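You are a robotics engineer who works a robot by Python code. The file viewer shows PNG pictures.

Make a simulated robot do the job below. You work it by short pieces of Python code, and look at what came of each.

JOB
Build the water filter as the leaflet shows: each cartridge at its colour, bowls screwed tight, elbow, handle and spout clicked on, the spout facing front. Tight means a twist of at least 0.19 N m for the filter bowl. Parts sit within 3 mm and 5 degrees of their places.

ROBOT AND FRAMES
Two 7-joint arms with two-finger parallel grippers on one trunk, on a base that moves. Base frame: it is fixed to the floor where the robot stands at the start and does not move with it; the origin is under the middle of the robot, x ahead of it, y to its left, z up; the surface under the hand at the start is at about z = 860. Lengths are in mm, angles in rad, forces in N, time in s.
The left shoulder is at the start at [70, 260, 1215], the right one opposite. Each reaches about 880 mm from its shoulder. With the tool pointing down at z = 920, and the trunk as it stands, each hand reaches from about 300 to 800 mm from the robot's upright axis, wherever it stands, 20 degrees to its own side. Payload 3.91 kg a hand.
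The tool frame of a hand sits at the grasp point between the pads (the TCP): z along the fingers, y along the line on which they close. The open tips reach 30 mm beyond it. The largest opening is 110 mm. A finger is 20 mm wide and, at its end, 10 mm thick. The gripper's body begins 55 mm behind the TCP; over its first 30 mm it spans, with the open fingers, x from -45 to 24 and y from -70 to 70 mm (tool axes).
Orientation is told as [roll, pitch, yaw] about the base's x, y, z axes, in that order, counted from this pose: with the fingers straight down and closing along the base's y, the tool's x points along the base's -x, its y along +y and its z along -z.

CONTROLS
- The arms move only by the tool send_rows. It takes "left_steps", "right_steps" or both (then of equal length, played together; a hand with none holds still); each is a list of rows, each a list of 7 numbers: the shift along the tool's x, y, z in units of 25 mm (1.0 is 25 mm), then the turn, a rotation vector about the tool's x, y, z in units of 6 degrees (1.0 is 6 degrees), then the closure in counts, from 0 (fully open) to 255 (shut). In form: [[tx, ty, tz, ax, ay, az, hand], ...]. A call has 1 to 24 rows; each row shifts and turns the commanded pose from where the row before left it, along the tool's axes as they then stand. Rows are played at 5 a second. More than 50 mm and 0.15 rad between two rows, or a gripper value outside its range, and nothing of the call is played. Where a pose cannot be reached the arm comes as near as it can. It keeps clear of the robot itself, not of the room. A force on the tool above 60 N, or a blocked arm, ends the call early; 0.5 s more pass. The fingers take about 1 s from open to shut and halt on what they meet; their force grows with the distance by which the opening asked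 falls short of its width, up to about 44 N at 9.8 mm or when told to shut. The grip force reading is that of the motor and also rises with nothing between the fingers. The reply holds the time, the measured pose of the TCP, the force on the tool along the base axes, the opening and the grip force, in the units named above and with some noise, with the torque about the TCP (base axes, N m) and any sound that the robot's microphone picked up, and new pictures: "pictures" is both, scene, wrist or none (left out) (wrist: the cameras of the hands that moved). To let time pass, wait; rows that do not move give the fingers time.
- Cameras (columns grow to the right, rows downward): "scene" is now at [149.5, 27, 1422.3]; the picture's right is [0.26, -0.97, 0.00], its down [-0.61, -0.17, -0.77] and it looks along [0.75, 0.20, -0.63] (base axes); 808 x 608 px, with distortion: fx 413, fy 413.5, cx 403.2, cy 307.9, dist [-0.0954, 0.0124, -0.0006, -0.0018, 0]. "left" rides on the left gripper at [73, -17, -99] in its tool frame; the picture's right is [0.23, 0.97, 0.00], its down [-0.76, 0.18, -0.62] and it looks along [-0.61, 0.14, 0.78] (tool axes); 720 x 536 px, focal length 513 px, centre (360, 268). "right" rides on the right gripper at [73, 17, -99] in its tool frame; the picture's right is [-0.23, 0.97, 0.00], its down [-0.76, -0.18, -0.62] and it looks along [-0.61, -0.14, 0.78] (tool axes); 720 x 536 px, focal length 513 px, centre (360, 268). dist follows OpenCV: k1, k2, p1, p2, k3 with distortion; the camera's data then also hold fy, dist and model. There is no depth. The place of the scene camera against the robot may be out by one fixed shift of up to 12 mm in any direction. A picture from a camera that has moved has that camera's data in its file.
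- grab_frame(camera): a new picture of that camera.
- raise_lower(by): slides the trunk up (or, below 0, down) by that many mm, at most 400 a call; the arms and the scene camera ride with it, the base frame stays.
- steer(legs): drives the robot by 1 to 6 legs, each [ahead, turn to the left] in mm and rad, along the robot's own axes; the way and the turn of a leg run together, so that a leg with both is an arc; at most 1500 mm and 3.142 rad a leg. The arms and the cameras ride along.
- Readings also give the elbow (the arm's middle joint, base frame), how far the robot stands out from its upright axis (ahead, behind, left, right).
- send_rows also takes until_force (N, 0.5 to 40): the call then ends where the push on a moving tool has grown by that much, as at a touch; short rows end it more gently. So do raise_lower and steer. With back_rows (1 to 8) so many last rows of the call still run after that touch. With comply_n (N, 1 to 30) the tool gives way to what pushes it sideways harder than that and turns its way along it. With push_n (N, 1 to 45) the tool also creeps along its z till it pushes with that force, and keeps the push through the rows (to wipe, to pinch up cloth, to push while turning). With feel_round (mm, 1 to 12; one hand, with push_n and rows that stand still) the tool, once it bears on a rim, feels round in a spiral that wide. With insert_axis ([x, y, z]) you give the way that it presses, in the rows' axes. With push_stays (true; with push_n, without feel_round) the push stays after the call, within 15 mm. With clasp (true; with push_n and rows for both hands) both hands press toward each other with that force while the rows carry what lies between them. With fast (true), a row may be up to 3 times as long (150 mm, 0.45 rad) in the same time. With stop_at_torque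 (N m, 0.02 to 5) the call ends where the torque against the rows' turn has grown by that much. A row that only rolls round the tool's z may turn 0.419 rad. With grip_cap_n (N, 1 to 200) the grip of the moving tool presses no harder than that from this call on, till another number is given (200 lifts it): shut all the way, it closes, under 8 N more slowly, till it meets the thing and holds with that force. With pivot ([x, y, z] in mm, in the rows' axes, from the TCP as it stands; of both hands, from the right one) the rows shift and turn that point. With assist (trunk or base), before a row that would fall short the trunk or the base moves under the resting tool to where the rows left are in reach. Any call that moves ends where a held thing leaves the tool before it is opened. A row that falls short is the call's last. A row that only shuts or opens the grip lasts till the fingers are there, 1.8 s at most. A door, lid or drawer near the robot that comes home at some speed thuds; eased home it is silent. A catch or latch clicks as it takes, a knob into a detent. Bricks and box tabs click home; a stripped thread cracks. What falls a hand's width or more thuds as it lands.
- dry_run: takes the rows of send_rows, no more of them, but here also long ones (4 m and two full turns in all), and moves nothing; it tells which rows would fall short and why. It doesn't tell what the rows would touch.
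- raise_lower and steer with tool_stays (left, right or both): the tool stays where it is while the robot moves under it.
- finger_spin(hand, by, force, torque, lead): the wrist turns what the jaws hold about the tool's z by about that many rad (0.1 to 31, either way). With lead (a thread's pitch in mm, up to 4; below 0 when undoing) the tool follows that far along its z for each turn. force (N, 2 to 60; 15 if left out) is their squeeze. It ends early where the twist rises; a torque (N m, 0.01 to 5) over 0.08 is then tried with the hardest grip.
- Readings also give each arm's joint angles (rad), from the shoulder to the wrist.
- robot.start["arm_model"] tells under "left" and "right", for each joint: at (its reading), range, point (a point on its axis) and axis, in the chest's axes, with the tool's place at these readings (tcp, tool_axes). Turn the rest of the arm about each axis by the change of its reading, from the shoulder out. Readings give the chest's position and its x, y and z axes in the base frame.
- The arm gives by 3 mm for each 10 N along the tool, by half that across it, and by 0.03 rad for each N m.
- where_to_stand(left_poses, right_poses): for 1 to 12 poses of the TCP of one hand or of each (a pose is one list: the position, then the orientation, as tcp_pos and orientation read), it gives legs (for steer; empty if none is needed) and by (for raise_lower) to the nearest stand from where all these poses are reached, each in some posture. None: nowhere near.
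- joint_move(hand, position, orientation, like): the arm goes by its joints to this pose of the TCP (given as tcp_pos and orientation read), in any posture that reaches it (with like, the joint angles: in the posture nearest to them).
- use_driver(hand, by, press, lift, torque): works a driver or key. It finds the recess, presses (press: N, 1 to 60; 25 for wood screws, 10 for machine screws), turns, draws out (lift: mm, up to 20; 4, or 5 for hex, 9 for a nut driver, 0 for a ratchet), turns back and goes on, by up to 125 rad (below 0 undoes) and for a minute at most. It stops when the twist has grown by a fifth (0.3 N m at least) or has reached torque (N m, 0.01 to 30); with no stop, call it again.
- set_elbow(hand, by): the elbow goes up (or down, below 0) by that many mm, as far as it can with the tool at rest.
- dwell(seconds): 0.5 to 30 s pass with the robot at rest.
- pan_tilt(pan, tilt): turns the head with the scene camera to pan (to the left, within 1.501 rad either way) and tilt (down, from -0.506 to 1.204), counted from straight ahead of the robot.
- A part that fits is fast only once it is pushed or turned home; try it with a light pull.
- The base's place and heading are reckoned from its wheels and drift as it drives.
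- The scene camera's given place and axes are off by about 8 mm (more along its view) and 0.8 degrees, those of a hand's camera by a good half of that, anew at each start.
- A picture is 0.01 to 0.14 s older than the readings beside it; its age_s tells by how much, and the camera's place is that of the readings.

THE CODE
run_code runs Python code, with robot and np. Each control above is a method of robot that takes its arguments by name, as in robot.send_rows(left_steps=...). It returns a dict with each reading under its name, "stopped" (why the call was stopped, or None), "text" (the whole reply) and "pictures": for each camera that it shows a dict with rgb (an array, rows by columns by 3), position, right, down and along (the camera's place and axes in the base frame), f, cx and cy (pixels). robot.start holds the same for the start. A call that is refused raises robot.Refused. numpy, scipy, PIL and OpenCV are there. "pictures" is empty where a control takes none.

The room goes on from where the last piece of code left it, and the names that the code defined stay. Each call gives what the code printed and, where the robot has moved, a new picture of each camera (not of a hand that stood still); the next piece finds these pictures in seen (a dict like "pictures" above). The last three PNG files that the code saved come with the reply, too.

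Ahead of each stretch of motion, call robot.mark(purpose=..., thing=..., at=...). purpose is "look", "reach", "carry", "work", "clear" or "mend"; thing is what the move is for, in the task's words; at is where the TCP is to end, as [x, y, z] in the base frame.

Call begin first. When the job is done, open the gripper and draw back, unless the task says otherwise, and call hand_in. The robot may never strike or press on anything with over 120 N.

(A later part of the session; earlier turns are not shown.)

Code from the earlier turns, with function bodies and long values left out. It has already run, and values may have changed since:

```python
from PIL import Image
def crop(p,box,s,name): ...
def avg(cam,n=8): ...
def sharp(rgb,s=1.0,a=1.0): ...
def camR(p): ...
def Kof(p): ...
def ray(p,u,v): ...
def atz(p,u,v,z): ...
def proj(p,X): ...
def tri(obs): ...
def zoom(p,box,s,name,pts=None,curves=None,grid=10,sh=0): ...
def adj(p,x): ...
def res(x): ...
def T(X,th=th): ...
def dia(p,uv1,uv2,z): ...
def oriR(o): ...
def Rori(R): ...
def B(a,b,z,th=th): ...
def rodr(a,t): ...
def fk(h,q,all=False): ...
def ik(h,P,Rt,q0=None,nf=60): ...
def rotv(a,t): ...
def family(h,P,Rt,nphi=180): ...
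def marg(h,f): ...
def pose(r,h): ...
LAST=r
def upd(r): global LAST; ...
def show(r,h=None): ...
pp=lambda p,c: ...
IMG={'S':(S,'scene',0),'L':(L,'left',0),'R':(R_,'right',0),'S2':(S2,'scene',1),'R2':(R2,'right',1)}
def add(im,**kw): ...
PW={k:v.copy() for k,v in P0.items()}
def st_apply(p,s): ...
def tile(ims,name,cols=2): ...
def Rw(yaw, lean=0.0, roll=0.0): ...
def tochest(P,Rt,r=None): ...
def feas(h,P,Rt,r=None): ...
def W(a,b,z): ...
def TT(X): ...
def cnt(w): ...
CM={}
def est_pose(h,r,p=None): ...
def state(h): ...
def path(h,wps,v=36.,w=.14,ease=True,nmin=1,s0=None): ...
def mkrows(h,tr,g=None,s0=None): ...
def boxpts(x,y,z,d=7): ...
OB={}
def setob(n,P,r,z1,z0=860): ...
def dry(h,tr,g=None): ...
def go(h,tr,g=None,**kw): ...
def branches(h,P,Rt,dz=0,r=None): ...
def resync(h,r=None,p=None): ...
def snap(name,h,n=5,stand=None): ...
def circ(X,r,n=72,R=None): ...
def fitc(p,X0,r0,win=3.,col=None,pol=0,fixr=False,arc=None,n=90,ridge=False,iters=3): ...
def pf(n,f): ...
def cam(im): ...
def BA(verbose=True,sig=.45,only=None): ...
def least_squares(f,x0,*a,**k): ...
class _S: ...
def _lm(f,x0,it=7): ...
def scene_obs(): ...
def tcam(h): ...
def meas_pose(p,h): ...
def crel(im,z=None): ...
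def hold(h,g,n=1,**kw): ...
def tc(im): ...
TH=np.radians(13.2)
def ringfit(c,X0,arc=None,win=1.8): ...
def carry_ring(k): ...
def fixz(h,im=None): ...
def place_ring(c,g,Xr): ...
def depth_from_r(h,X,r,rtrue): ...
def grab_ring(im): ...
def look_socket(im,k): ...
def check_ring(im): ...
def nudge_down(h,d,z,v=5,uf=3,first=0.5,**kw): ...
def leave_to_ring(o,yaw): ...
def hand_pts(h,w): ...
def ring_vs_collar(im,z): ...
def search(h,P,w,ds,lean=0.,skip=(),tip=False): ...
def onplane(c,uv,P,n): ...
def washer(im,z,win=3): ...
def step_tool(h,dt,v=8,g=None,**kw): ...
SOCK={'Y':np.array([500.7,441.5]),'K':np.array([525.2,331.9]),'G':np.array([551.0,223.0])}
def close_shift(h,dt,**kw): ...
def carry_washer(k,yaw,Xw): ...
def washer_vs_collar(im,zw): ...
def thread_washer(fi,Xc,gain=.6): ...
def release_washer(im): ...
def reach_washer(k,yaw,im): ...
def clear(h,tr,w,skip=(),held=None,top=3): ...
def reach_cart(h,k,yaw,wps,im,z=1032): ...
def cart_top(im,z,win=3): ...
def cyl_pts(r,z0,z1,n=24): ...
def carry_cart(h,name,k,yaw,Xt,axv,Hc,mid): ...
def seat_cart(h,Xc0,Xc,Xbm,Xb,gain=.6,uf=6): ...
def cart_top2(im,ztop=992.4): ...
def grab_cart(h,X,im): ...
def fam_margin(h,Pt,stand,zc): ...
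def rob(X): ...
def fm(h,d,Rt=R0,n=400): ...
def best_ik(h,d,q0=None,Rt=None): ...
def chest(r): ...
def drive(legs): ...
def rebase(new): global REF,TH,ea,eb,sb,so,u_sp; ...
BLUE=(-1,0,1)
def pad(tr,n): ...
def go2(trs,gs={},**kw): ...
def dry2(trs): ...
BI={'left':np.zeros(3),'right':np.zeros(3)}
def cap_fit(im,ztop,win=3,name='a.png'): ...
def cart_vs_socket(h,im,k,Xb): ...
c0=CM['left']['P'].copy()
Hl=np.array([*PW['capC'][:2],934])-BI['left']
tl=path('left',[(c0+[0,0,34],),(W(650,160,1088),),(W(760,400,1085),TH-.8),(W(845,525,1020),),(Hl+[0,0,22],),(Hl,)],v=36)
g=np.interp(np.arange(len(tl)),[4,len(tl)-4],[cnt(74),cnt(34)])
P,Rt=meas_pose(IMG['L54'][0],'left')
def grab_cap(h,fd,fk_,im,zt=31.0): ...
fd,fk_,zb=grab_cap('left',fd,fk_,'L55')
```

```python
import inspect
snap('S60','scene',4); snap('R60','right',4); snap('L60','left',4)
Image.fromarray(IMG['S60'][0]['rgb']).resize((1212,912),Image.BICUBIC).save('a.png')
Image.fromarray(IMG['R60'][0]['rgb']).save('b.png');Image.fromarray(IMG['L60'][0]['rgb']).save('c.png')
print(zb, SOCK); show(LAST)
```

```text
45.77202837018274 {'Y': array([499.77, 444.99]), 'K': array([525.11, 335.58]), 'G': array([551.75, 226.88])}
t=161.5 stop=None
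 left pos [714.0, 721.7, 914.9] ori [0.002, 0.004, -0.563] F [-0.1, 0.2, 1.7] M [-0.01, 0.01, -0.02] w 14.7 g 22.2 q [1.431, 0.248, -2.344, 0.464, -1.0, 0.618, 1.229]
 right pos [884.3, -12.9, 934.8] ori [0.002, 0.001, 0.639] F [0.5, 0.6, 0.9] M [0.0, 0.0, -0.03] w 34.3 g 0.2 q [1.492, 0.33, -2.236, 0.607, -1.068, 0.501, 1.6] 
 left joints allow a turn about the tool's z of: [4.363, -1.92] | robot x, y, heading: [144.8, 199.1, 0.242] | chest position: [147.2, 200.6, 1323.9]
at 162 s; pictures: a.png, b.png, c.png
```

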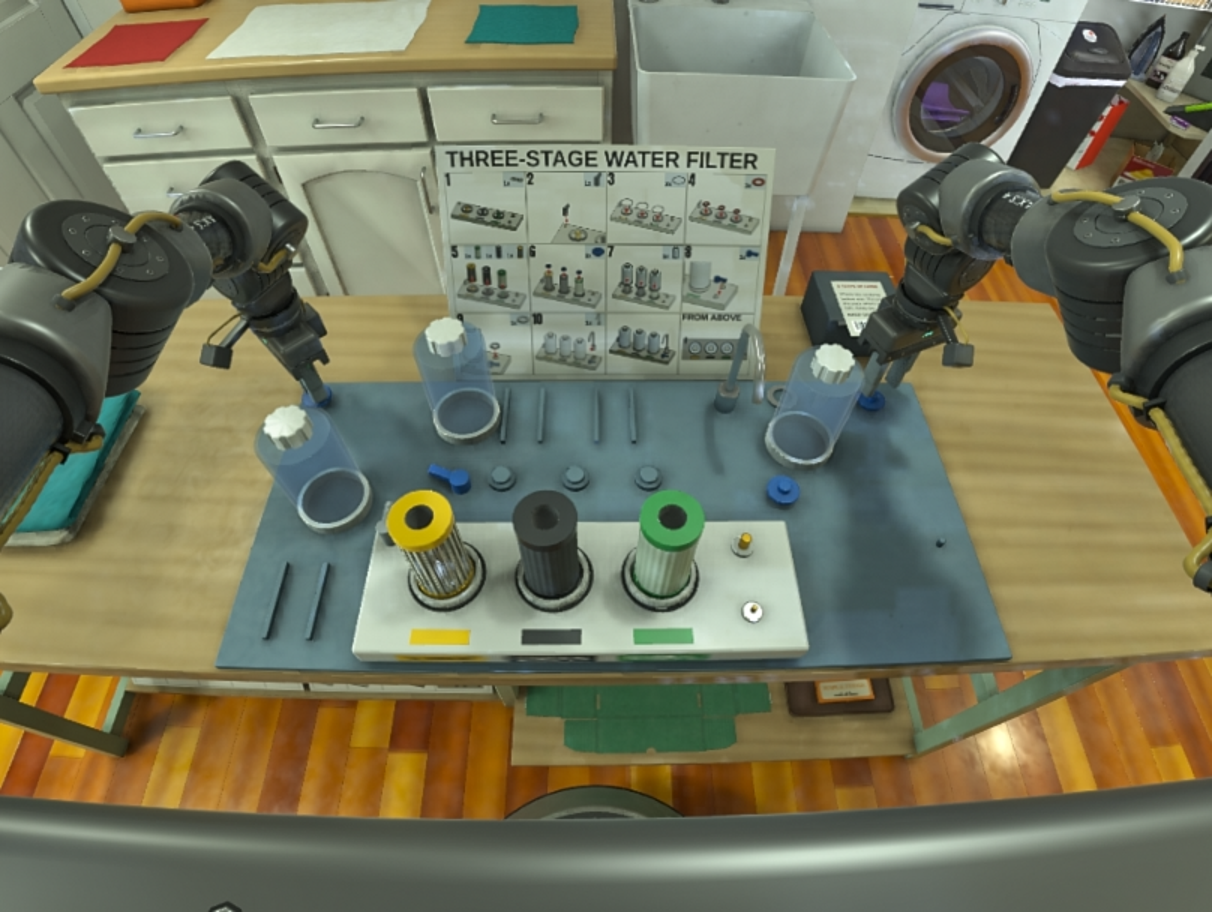

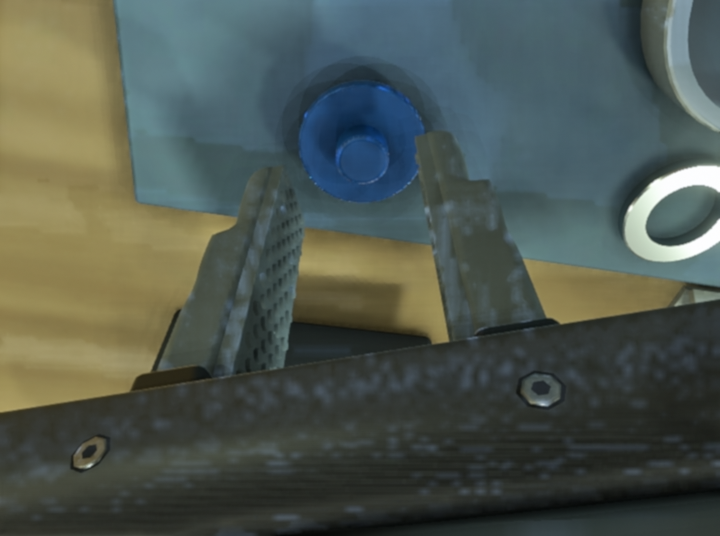

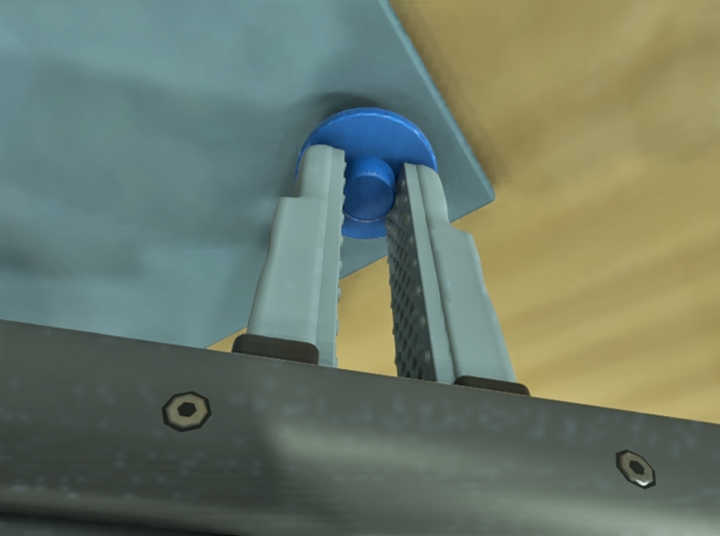

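```python
P,Rt=meas_pose(IMG['R60'][0],'right'); print(P)
fd,fk_=cap_fit('R60',P[2]-890.7)
assert fk_['inl']>35 and np.abs(fk_['X'][:2]).max()<3.5
robot.mark(purpose='reach',thing='blue cap',at=[885,-12.5,914])
fd,fk_,zbR=grab_cap('right',fd,fk_,'R61'); print(zbR)
```

```text
[884.63 -13.93 934.67]
cap disc [-0.64  1.5  51.97] 19.91 65 knob [-1.24  1.27 44.47] 8.09 61
t=162.8 stop=None
 right pos [884.2, -11.9, 913.6] ori [0.004, 0.001, 0.639] F [-0.9, -0.5, -1.6] M [0.02, -0.03, 0.0] w 28.1 g 0.0 q [1.438, 0.291, -2.274, 0.518, -1.03, 0.548, 1.595] 
 right joints allow a turn about the tool's z of: [1.571, -4.887] | robot x, y, heading: [144.8, 199.1, 0.242] | chest position: [147.2, 200.7, 1323.9]
 cmd [884.95 -11.33 914.07] err [-0.75 -0.57 -0.47] [0.15 0.18 0.05]
cap disc [-0.76  0.51 31.  ] 19.29 48 knob [-0.86  0.16 23.5 ] 7.99 62
t=164.2 stop=None
 right pos [883.9, -11.9, 914.1] ori [0.002, 0.001, 0.639] F [-0.5, -0.2, -0.3] M [-0.01, -0.04, -0.02] w 14.2 g 23.3 q [1.44, 0.293, -2.269, 0.524, -1.033, 0.543, 1.595] 
 right joints allow a turn about the tool's z of: [1.571, -4.887] | robot x, y, heading: [144.8, 199.1, 0.242] | chest position: [147.1, 200.8, 1323.9]
 cmd [884.9  -11.27 914.07] err [-1.   -0.63  0.03] [0.06 0.11 0.05]
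[884.12 -12.74 913.78]
cap disc [ 2.96  1.53 31.08] 22.66 23 knob [ 2.24  0.34 23.58] 7.44 19
45.47610421585591
at 164 s; pictures: scene, right, a.png
```

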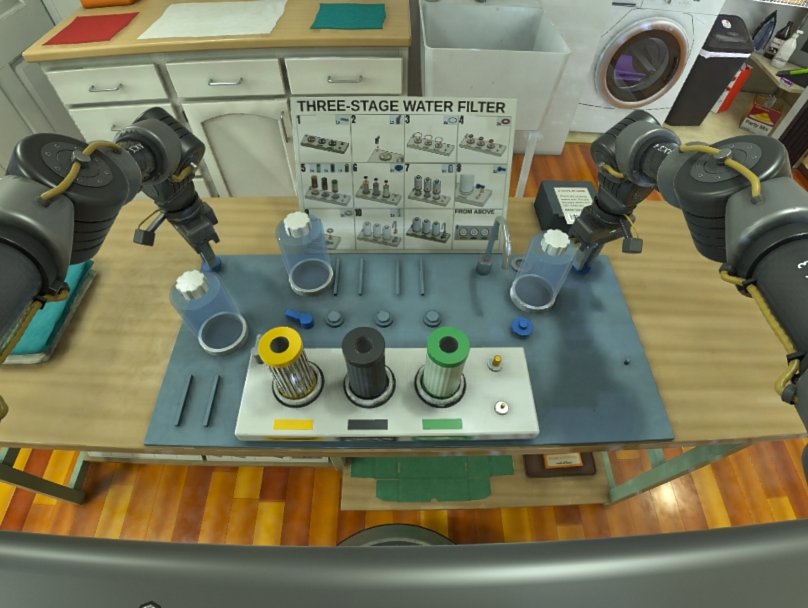

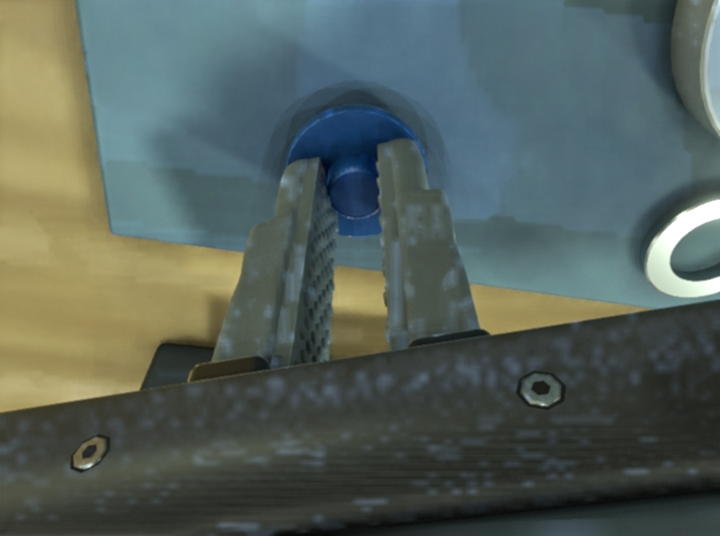

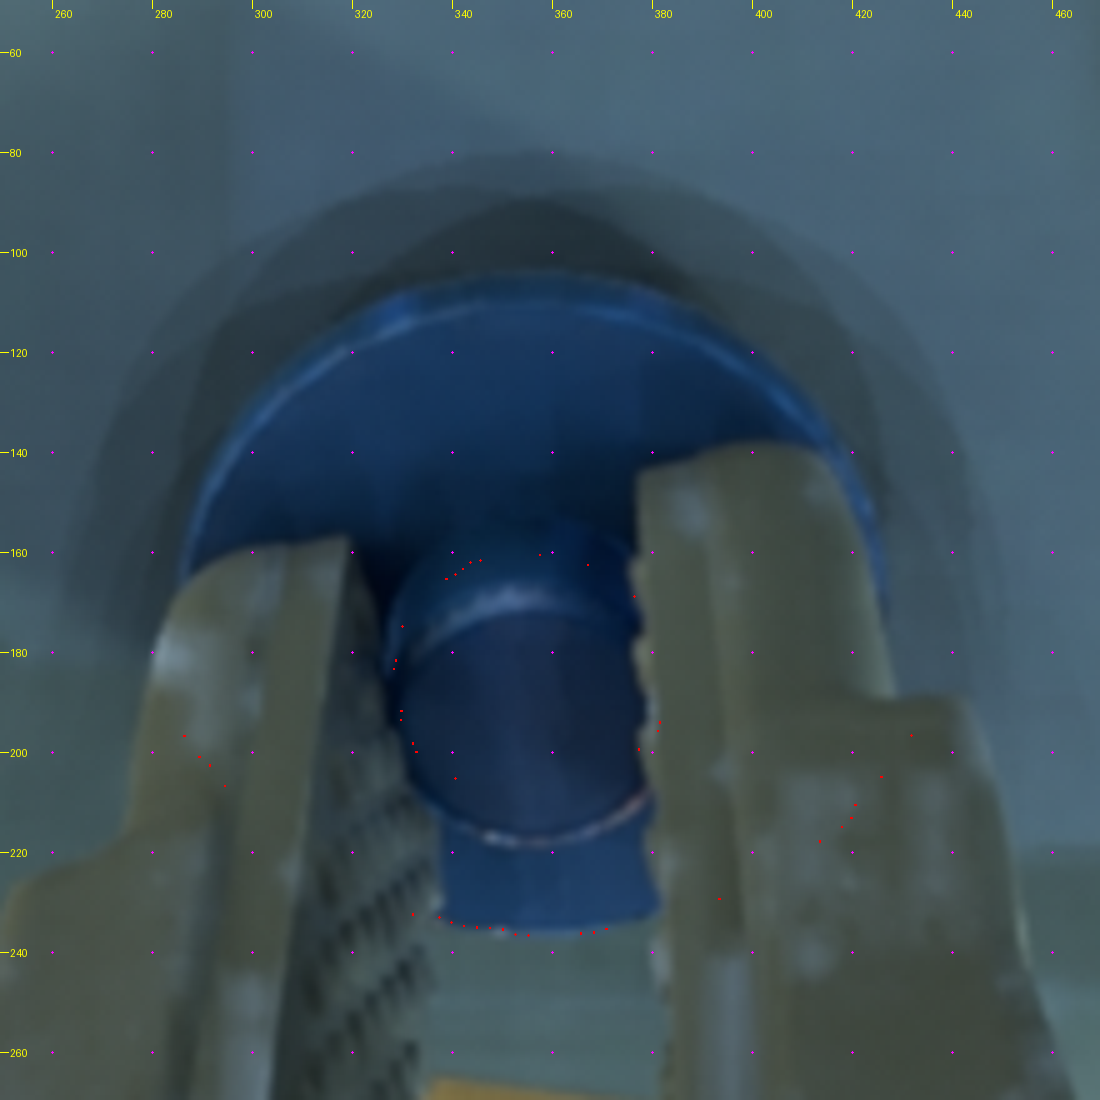

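```python
t=tc('R61'); zoom(t,(250,70,470,270),4,'a.png',curves=[proj(t,circ([-.8,.1,31.1],20)),proj(t,circ([-.8,.1,23.2],8))],grid=20)
t=tc('L60'); zoom(t,(250,70,470,270),4,'b.png',curves=[proj(t,circ([-.05,.1,31.4],20)),proj(t,circ([-.05,.1,23.4],8))],grid=20)
for k in ['capC','capCk','capB','capBk']: OB.pop(k,None)
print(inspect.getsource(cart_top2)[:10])
zh=1031.3+45.7+5
PL=CM['left']['P']; PR=CM['right']['P']
yl=TH-1.0; yr=TH+1.0
GL=np.array([*SOCK['Y'],zh])-BI['left']; GR=np.array([*SOCK['G'],zh])-BI['right']
tl=path('left',[(PL+[0,0,30],),(PL+[-15,-12,130],),(PL+(GL-PL)*[.35,.35,0]+[0,0,195],),(GL+[12,14,22],yl),(GL,yl)],v=38)
tr=path('right',[(PR+[0,0,30],),(PR+[-15,-5,130],),(PR+(GR-PR)*[.3,.2,0]+[0,0,197],),(GR+[15,-10,22],yr),(GR,yr)],v=38)
held=cyl_pts(20,31,46)
print(len(tl),len(tr)); print(clear('left',tl,15,held=held,top=5)); print(clear('right',tr,15,held=held,top=5)); print(dry2({'left':tl,'right':tr}))
A=np.array([*tl[-1][:3]])+hand_pts('left',30)@Rw(yl).T; B=tr[-1][:3]+hand_pts('right',30)@Rw(yr).T
from scipy.spatial import cKDTree
print(cKDTree(A).query(B)[0].min())
```

```text
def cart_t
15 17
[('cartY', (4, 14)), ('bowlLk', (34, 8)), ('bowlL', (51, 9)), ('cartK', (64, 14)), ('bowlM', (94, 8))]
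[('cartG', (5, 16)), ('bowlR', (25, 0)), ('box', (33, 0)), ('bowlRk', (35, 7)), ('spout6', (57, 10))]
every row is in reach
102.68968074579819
at 164 s; pictures: scene, a.png, b.png
```

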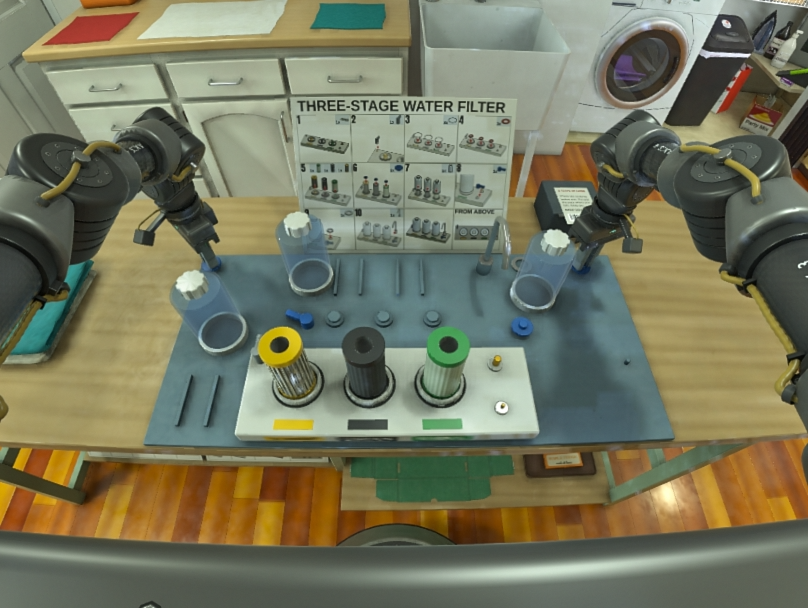

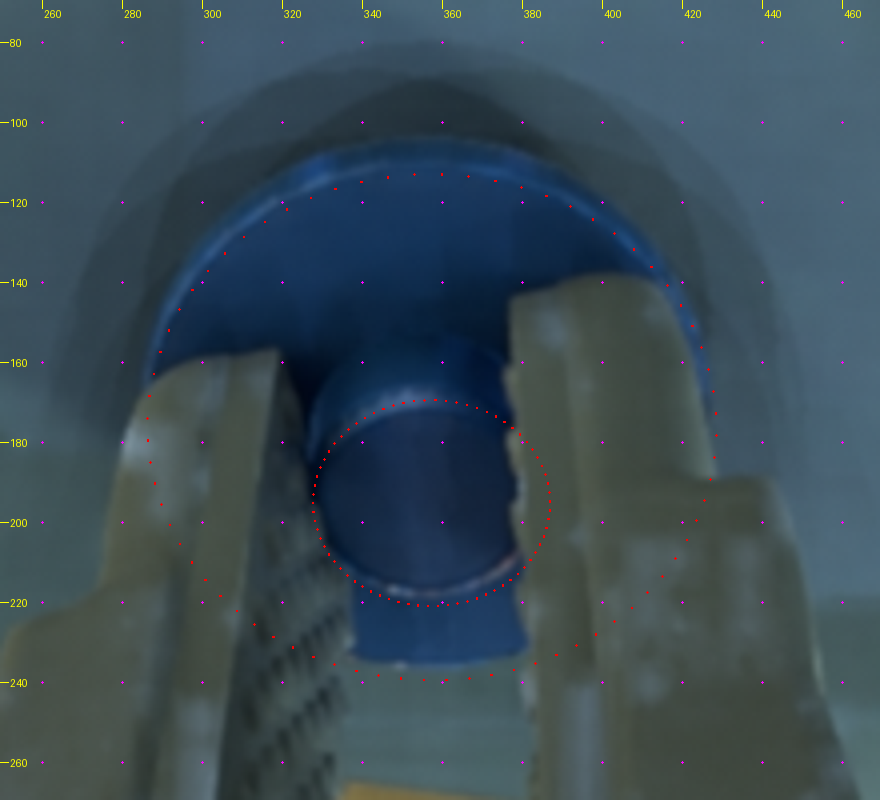

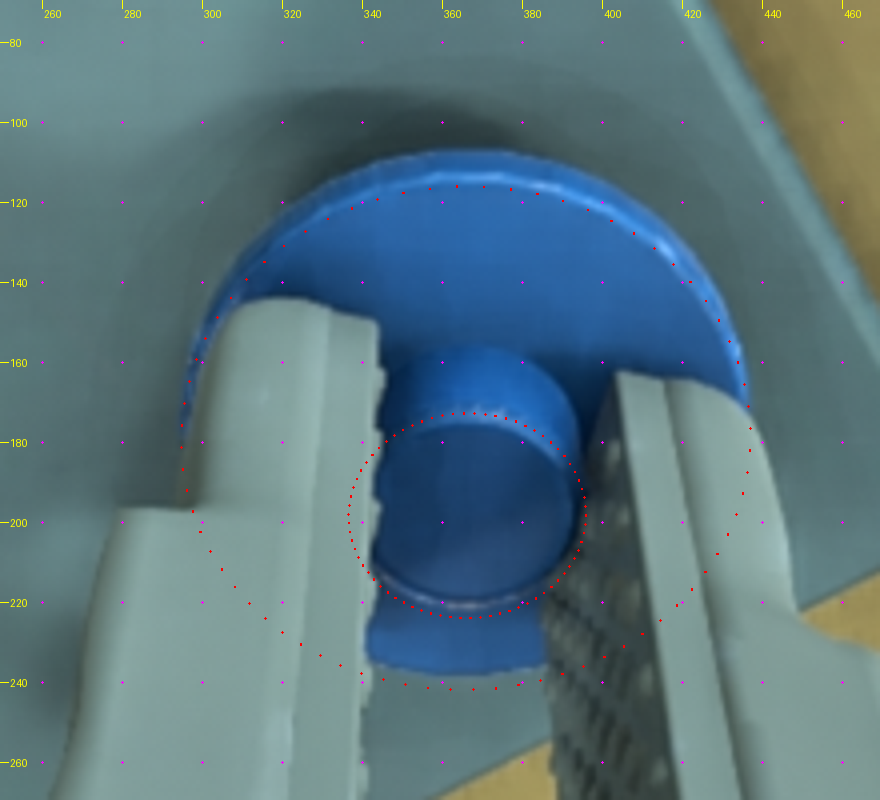

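```python
robot.mark(purpose='carry',thing='blue caps',at=[float(x) for x in GL-[0,0,16]])
r=go2({'left':tl,'right':tr})
snap('L62','left',4); snap('R62','right',4)
def cap_hover(im,name):
    h=IMG[im][1]; P,Rt=meas_pose(IMG[im][0],h); z=P[2]-1031.3; t=tc(im)
    fo=fitc(t,[0,0,z],28.4,win=3.5,arc=[(-75,75),(150,210)],n=180)
    print(h,P,'rim',fo['X'],'%.2f'%fo['r'],fo['inl'],'by r',depth_from_r(h,fo['X'],fo['r'],28.4))
    zoom(t,(240,10,480,270),4,name,curves=[fo['E'],proj(t,circ([0,0,z],12.8))],grid=20); return fo
fl=cap_hover('L62','a.png'); fr=cap_hover('R62','b.png')
```

```text
t=168.1 stop=None
 left pos [499.9, 444.3, 1083.5] ori [0.001, 0.001, -0.768] F [-0.5, -0.5, -0.7] M [-0.02, -0.03, 0.01] w 14.7 g 22.0 q [1.899, 0.384, -1.918, 2.274, -1.208, 0.093, 2.424]
 right pos [551.3, 226.3, 1079.7] ori [0.001, 0.003, 1.235] F [-0.3, 0.1, 1.2] M [0.0, -0.03, 0.02] w 14.2 g 23.7 q [1.894, 0.15, -1.897, 2.138, -1.169, 0.126, 2.531] 
 left joints allow a turn about the tool's z of: [5.411, -0.524] | right joints allow a turn about the tool's z of: [0.349, -5.585] | robot x, y, heading: [144.8, 199.1, 0.242] | chest position: [146.6, 201.9, 1321.9]
left err [-0.37 -0.69  1.5 ] [ 0.08  0.   -0.35]
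right err [-1.25 -0.58 -2.3 ] [-0.14  0.11 -0.18]
left [ 498.95  444.38 1083.17] rim [ 0.03  1.13 51.87] 29.10 68 by r [ 1.71  0.67 48.32]
right [ 551.5   226.04 1079.64] rim [ 1.32 -0.73 48.34] 28.46 51 by r [ 1.46 -0.7  48.04]
at 168 s; pictures: scene, right, left, a.png, b.png
```

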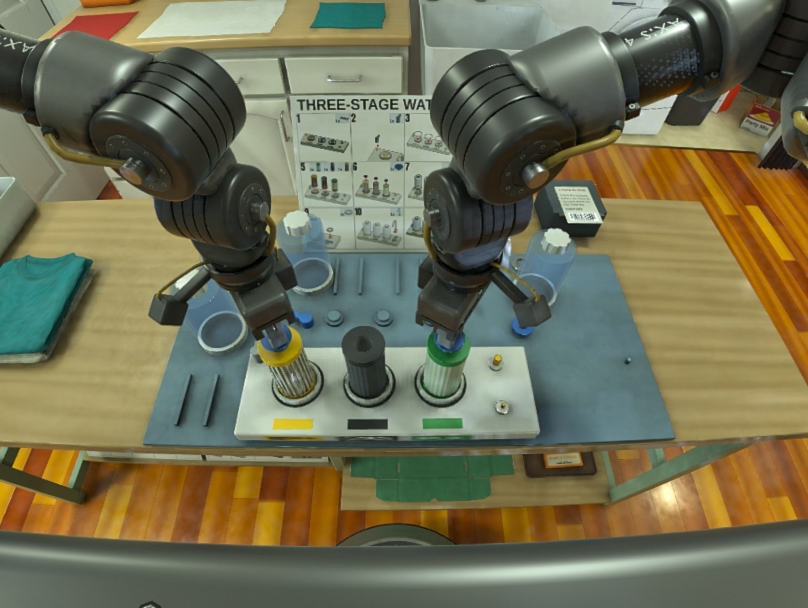

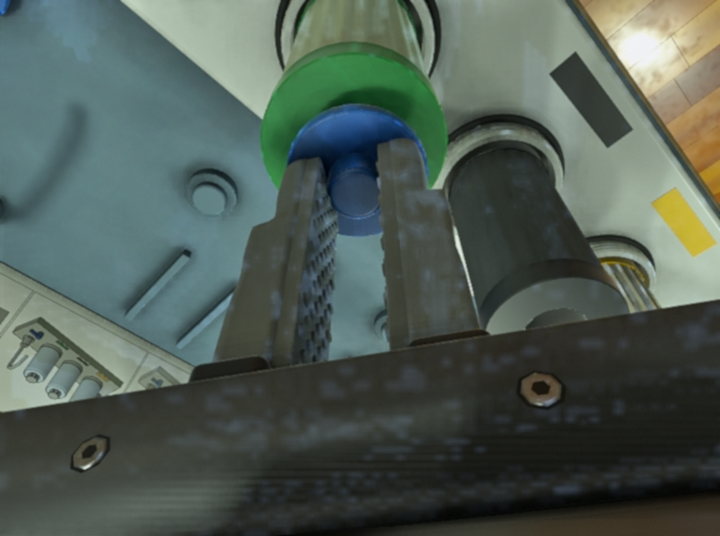

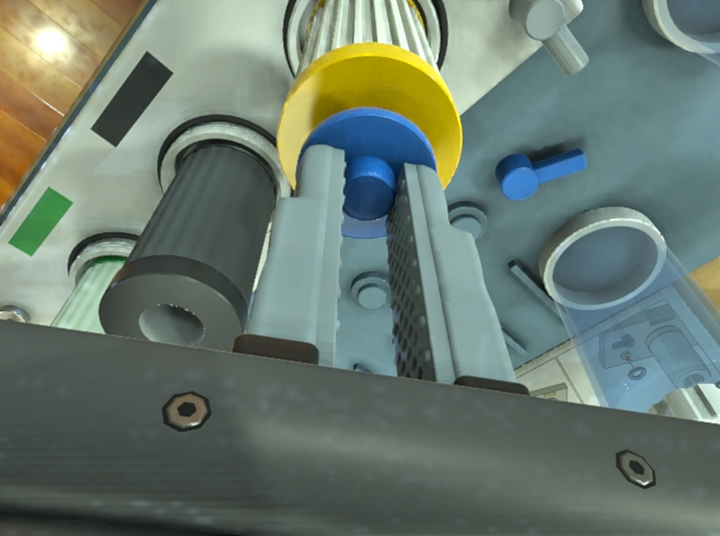

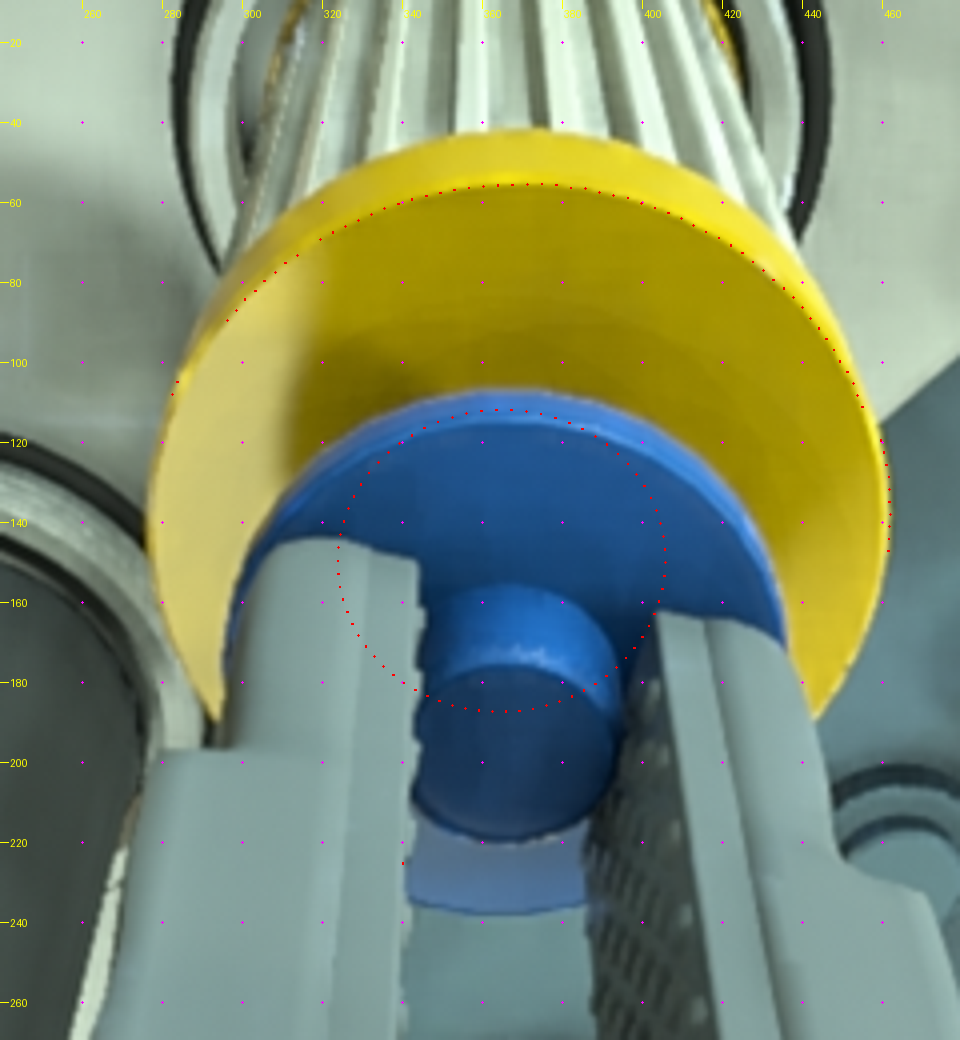

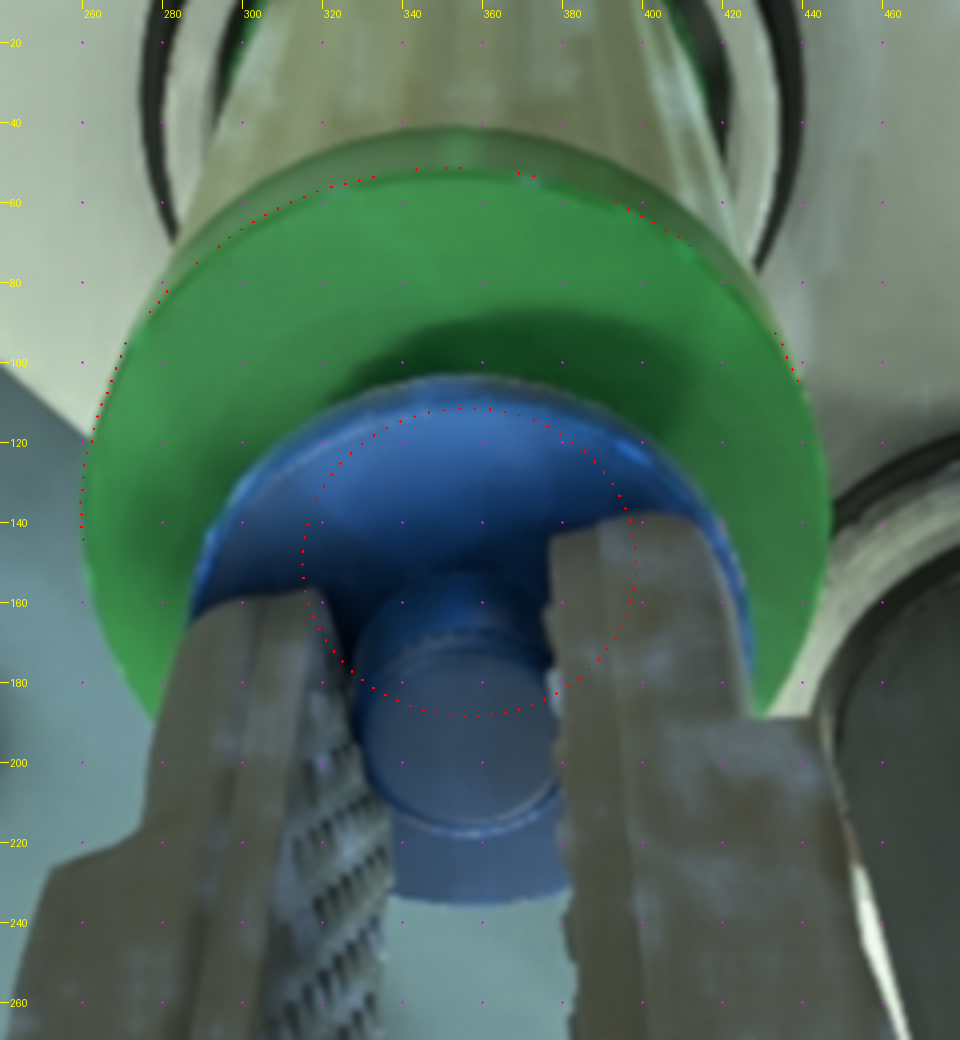

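```python
def cap_hover(im,name,X0=(0,0)):
    h=IMG[im][1]; P,Rt=meas_pose(IMG[im][0],h); z=P[2]-1031.3; t=tc(im)
    fo=fitc(t,[*X0,z],28.4,win=1.5,arc=[(-120,120)],n=240)
    print(h,P,'rim',fo['X'],'%.2f'%fo['r'],fo['inl'],'by r',depth_from_r(h,fo['X'],fo['r'],28.4))
    zc=31.2
    fd=fitc(t,[0,0,zc+3],20,win=1.5,arc=[(-55,55)],n=240,fixr=True,col=BLUE,pol=-1); fd2=fitc(t,[0,0,zc],20,win=1.5,arc=[(150,210)],n=240,fixr=True,col=BLUE,pol=-1)
    print(' disc near/low',fd['X'],fd['inl'],'far/top',fd2['X'],fd2['inl'])
    zoom(t,(240,10,480,270),4,name,curves=[fo['E'],fd['E'],fd2['E']],grid=20); return fo
fl=cap_hover('L62','a.png',(.5,1)); fr=cap_hover('R62','b.png',(1.2,-.7))
for h,im in(('left','L62'),('right','R62')):
    P,Rt=meas_pose(IMG[im][0],h); print(h,'sock in tool',Rt.T@(np.array([*SOCK['Y' if h=='left' else 'G'],1031.3])-P))
```

```text
left [ 498.95  444.38 1083.17] rim [ 0.65  1.18 51.87] 28.55 116 by r [ 1.01  1.08 51.11]
 disc near/low [ 1.23 -0.28 34.2 ] 73 far/top [ 1.31 -0.37 31.2 ] 25
right [ 551.5   226.04 1079.64] rim [ 1.36 -0.74 48.34] 28.42 139 by r [ 1.42 -0.72 48.21]
 disc near/low [-0.04 -0.67 34.2 ] 30 far/top [ 0.2  -0.02 31.2 ] 24
left sock in tool [-0.24  1.02 51.87]
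right sock in tool [-0.97  0.04 48.33]
at 168 s; pictures: a.png, b.png
```

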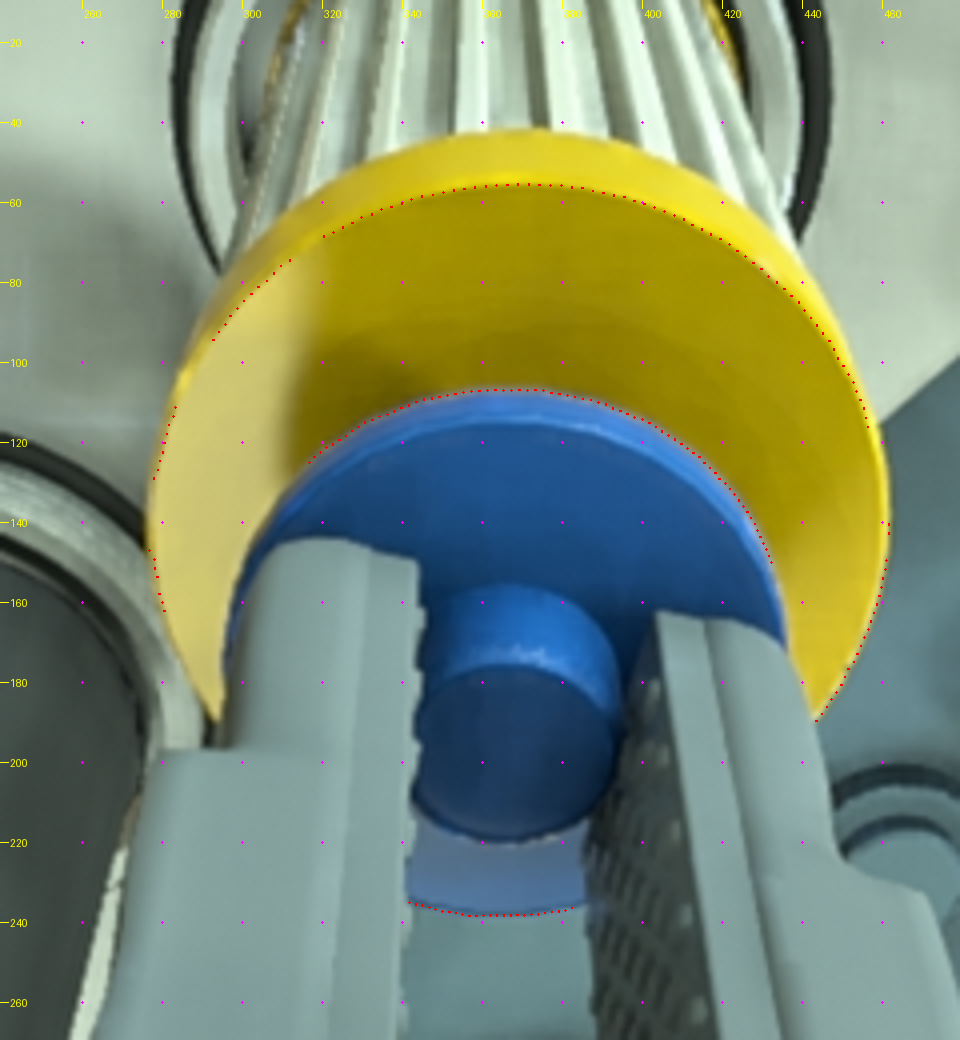

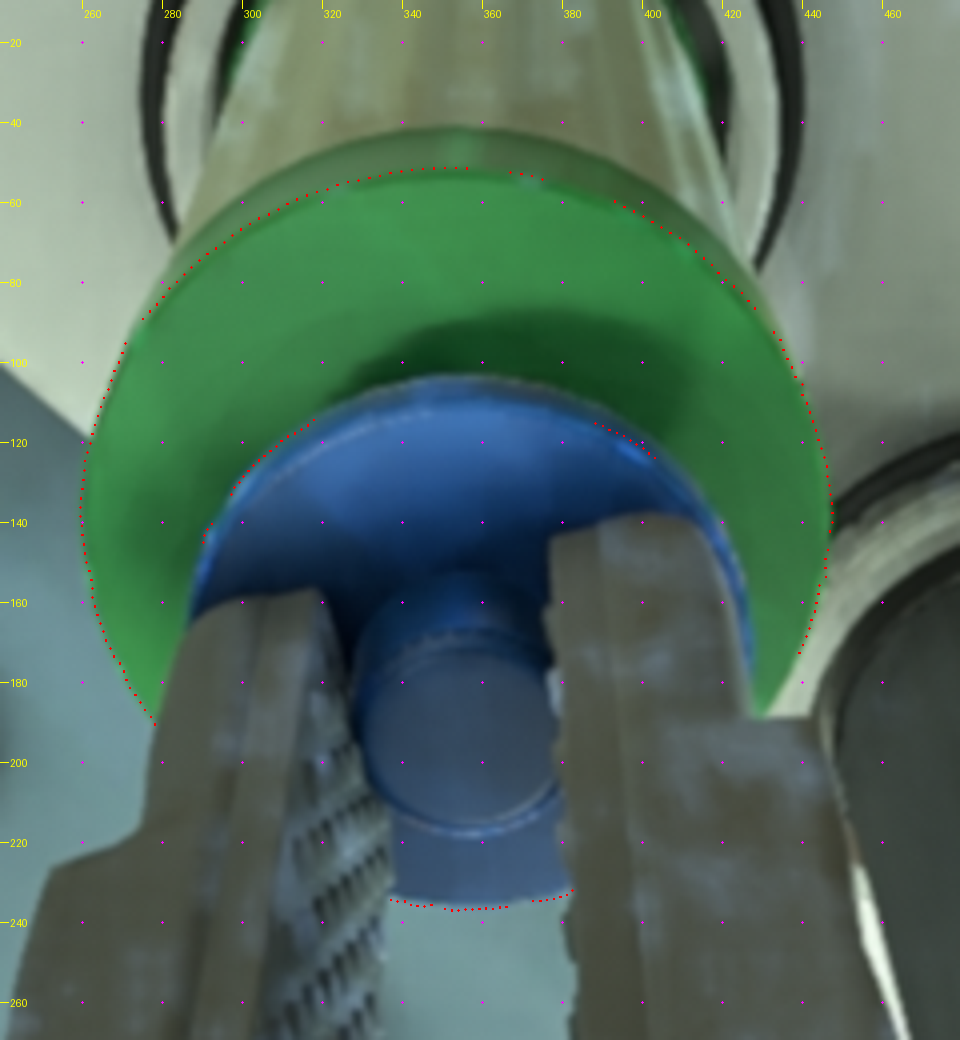

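```python
def nudge_tr(h,dt,z,v=4,first=0.):
    d=Rw(CM[h]['yaw'],CM[h]['lean'])@np.array([dt[0],dt[1],0.]); s=state(h); G=np.array([s[0]+d[0],s[1]+d[1],z])
    tr=np.array([[*G[:2],s[2]+first,*s[3:]]]); return np.vstack([tr,path(h,[(G,)],v=v,ease=False,s0=tr[-1])])
tl=nudge_tr('left',[.1*.7,1.3*.7],1064.3,first=-1); tr=nudge_tr('right',[1.3*.7,-.7*.7],1064.3,first=0)
r=go2({'left':tl,'right':tr},until_force=5)
snap('L63','left',4); snap('R63','right',4)
fl=cap_hover('L63','a.png',(.5,0)); fr=cap_hover('R63','b.png',(.5,0))
```

```text
t=170.1 stop=stopped in row 6 (right hand): the force on the tool changed by as much as was asked; the commanded pose now lies on the row's line, as far along as the tool got
 left pos [500.2, 444.9, 1066.3] ori [0.001, 0.001, -0.768] F [0.1, 0.5, -0.2] M [-0.03, 0.0, 0.04] w 14.7 g 22.4 q [1.861, 0.38, -1.936, 2.257, -1.206, 0.051, 2.407]
 right pos [552.5, 226.4, 1065.7] ori [0.002, 0.001, 1.235] F [-0.9, 1.4, 1.6] M [-0.01, -0.01, 0.0] w 14.2 g 23.4 q [1.871, 0.143, -1.93, 2.129, -1.15, 0.093, 2.522] 
 left joints allow a turn about the tool's z of: [5.411, -0.524] | right joints allow a turn about the tool's z of: [0.524, -5.585] | robot x, y, heading: [144.8, 199.1, 0.242] | chest position: [146.7, 201.8, 1321.7] | stopped in row 6 (right hand): the force on the tool changed by as much as was asked; the commanded pose now lies on the row's line, as far along as the tool got
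left err [-0.65 -0.79  2.  ] [ 0.08  0.   -0.35]
right err [-0.21  0.54  1.4 ] [-0.02  0.13 -0.18]
left [ 500.17  445.12 1066.22] rim [ 1.46 -0.7  34.92] 28.44 123 by r [ 1.56 -0.73 34.74]
 disc near/low [ 1.19 -0.27 34.2 ] 73 far/top [ 1.39 -0.17 31.2 ] 25
right [ 552.39  225.5  1065.32] rim [ 0.53 -0.18 34.02] 28.55 106 by r [ 0.89 -0.08 33.32]
 disc near/low [-0.35 -0.54 34.2 ] 34 far/top [ 0.28 -0.22 31.2 ] 28
at 170 s; pictures: scene, right, left, a.png, b.png
```

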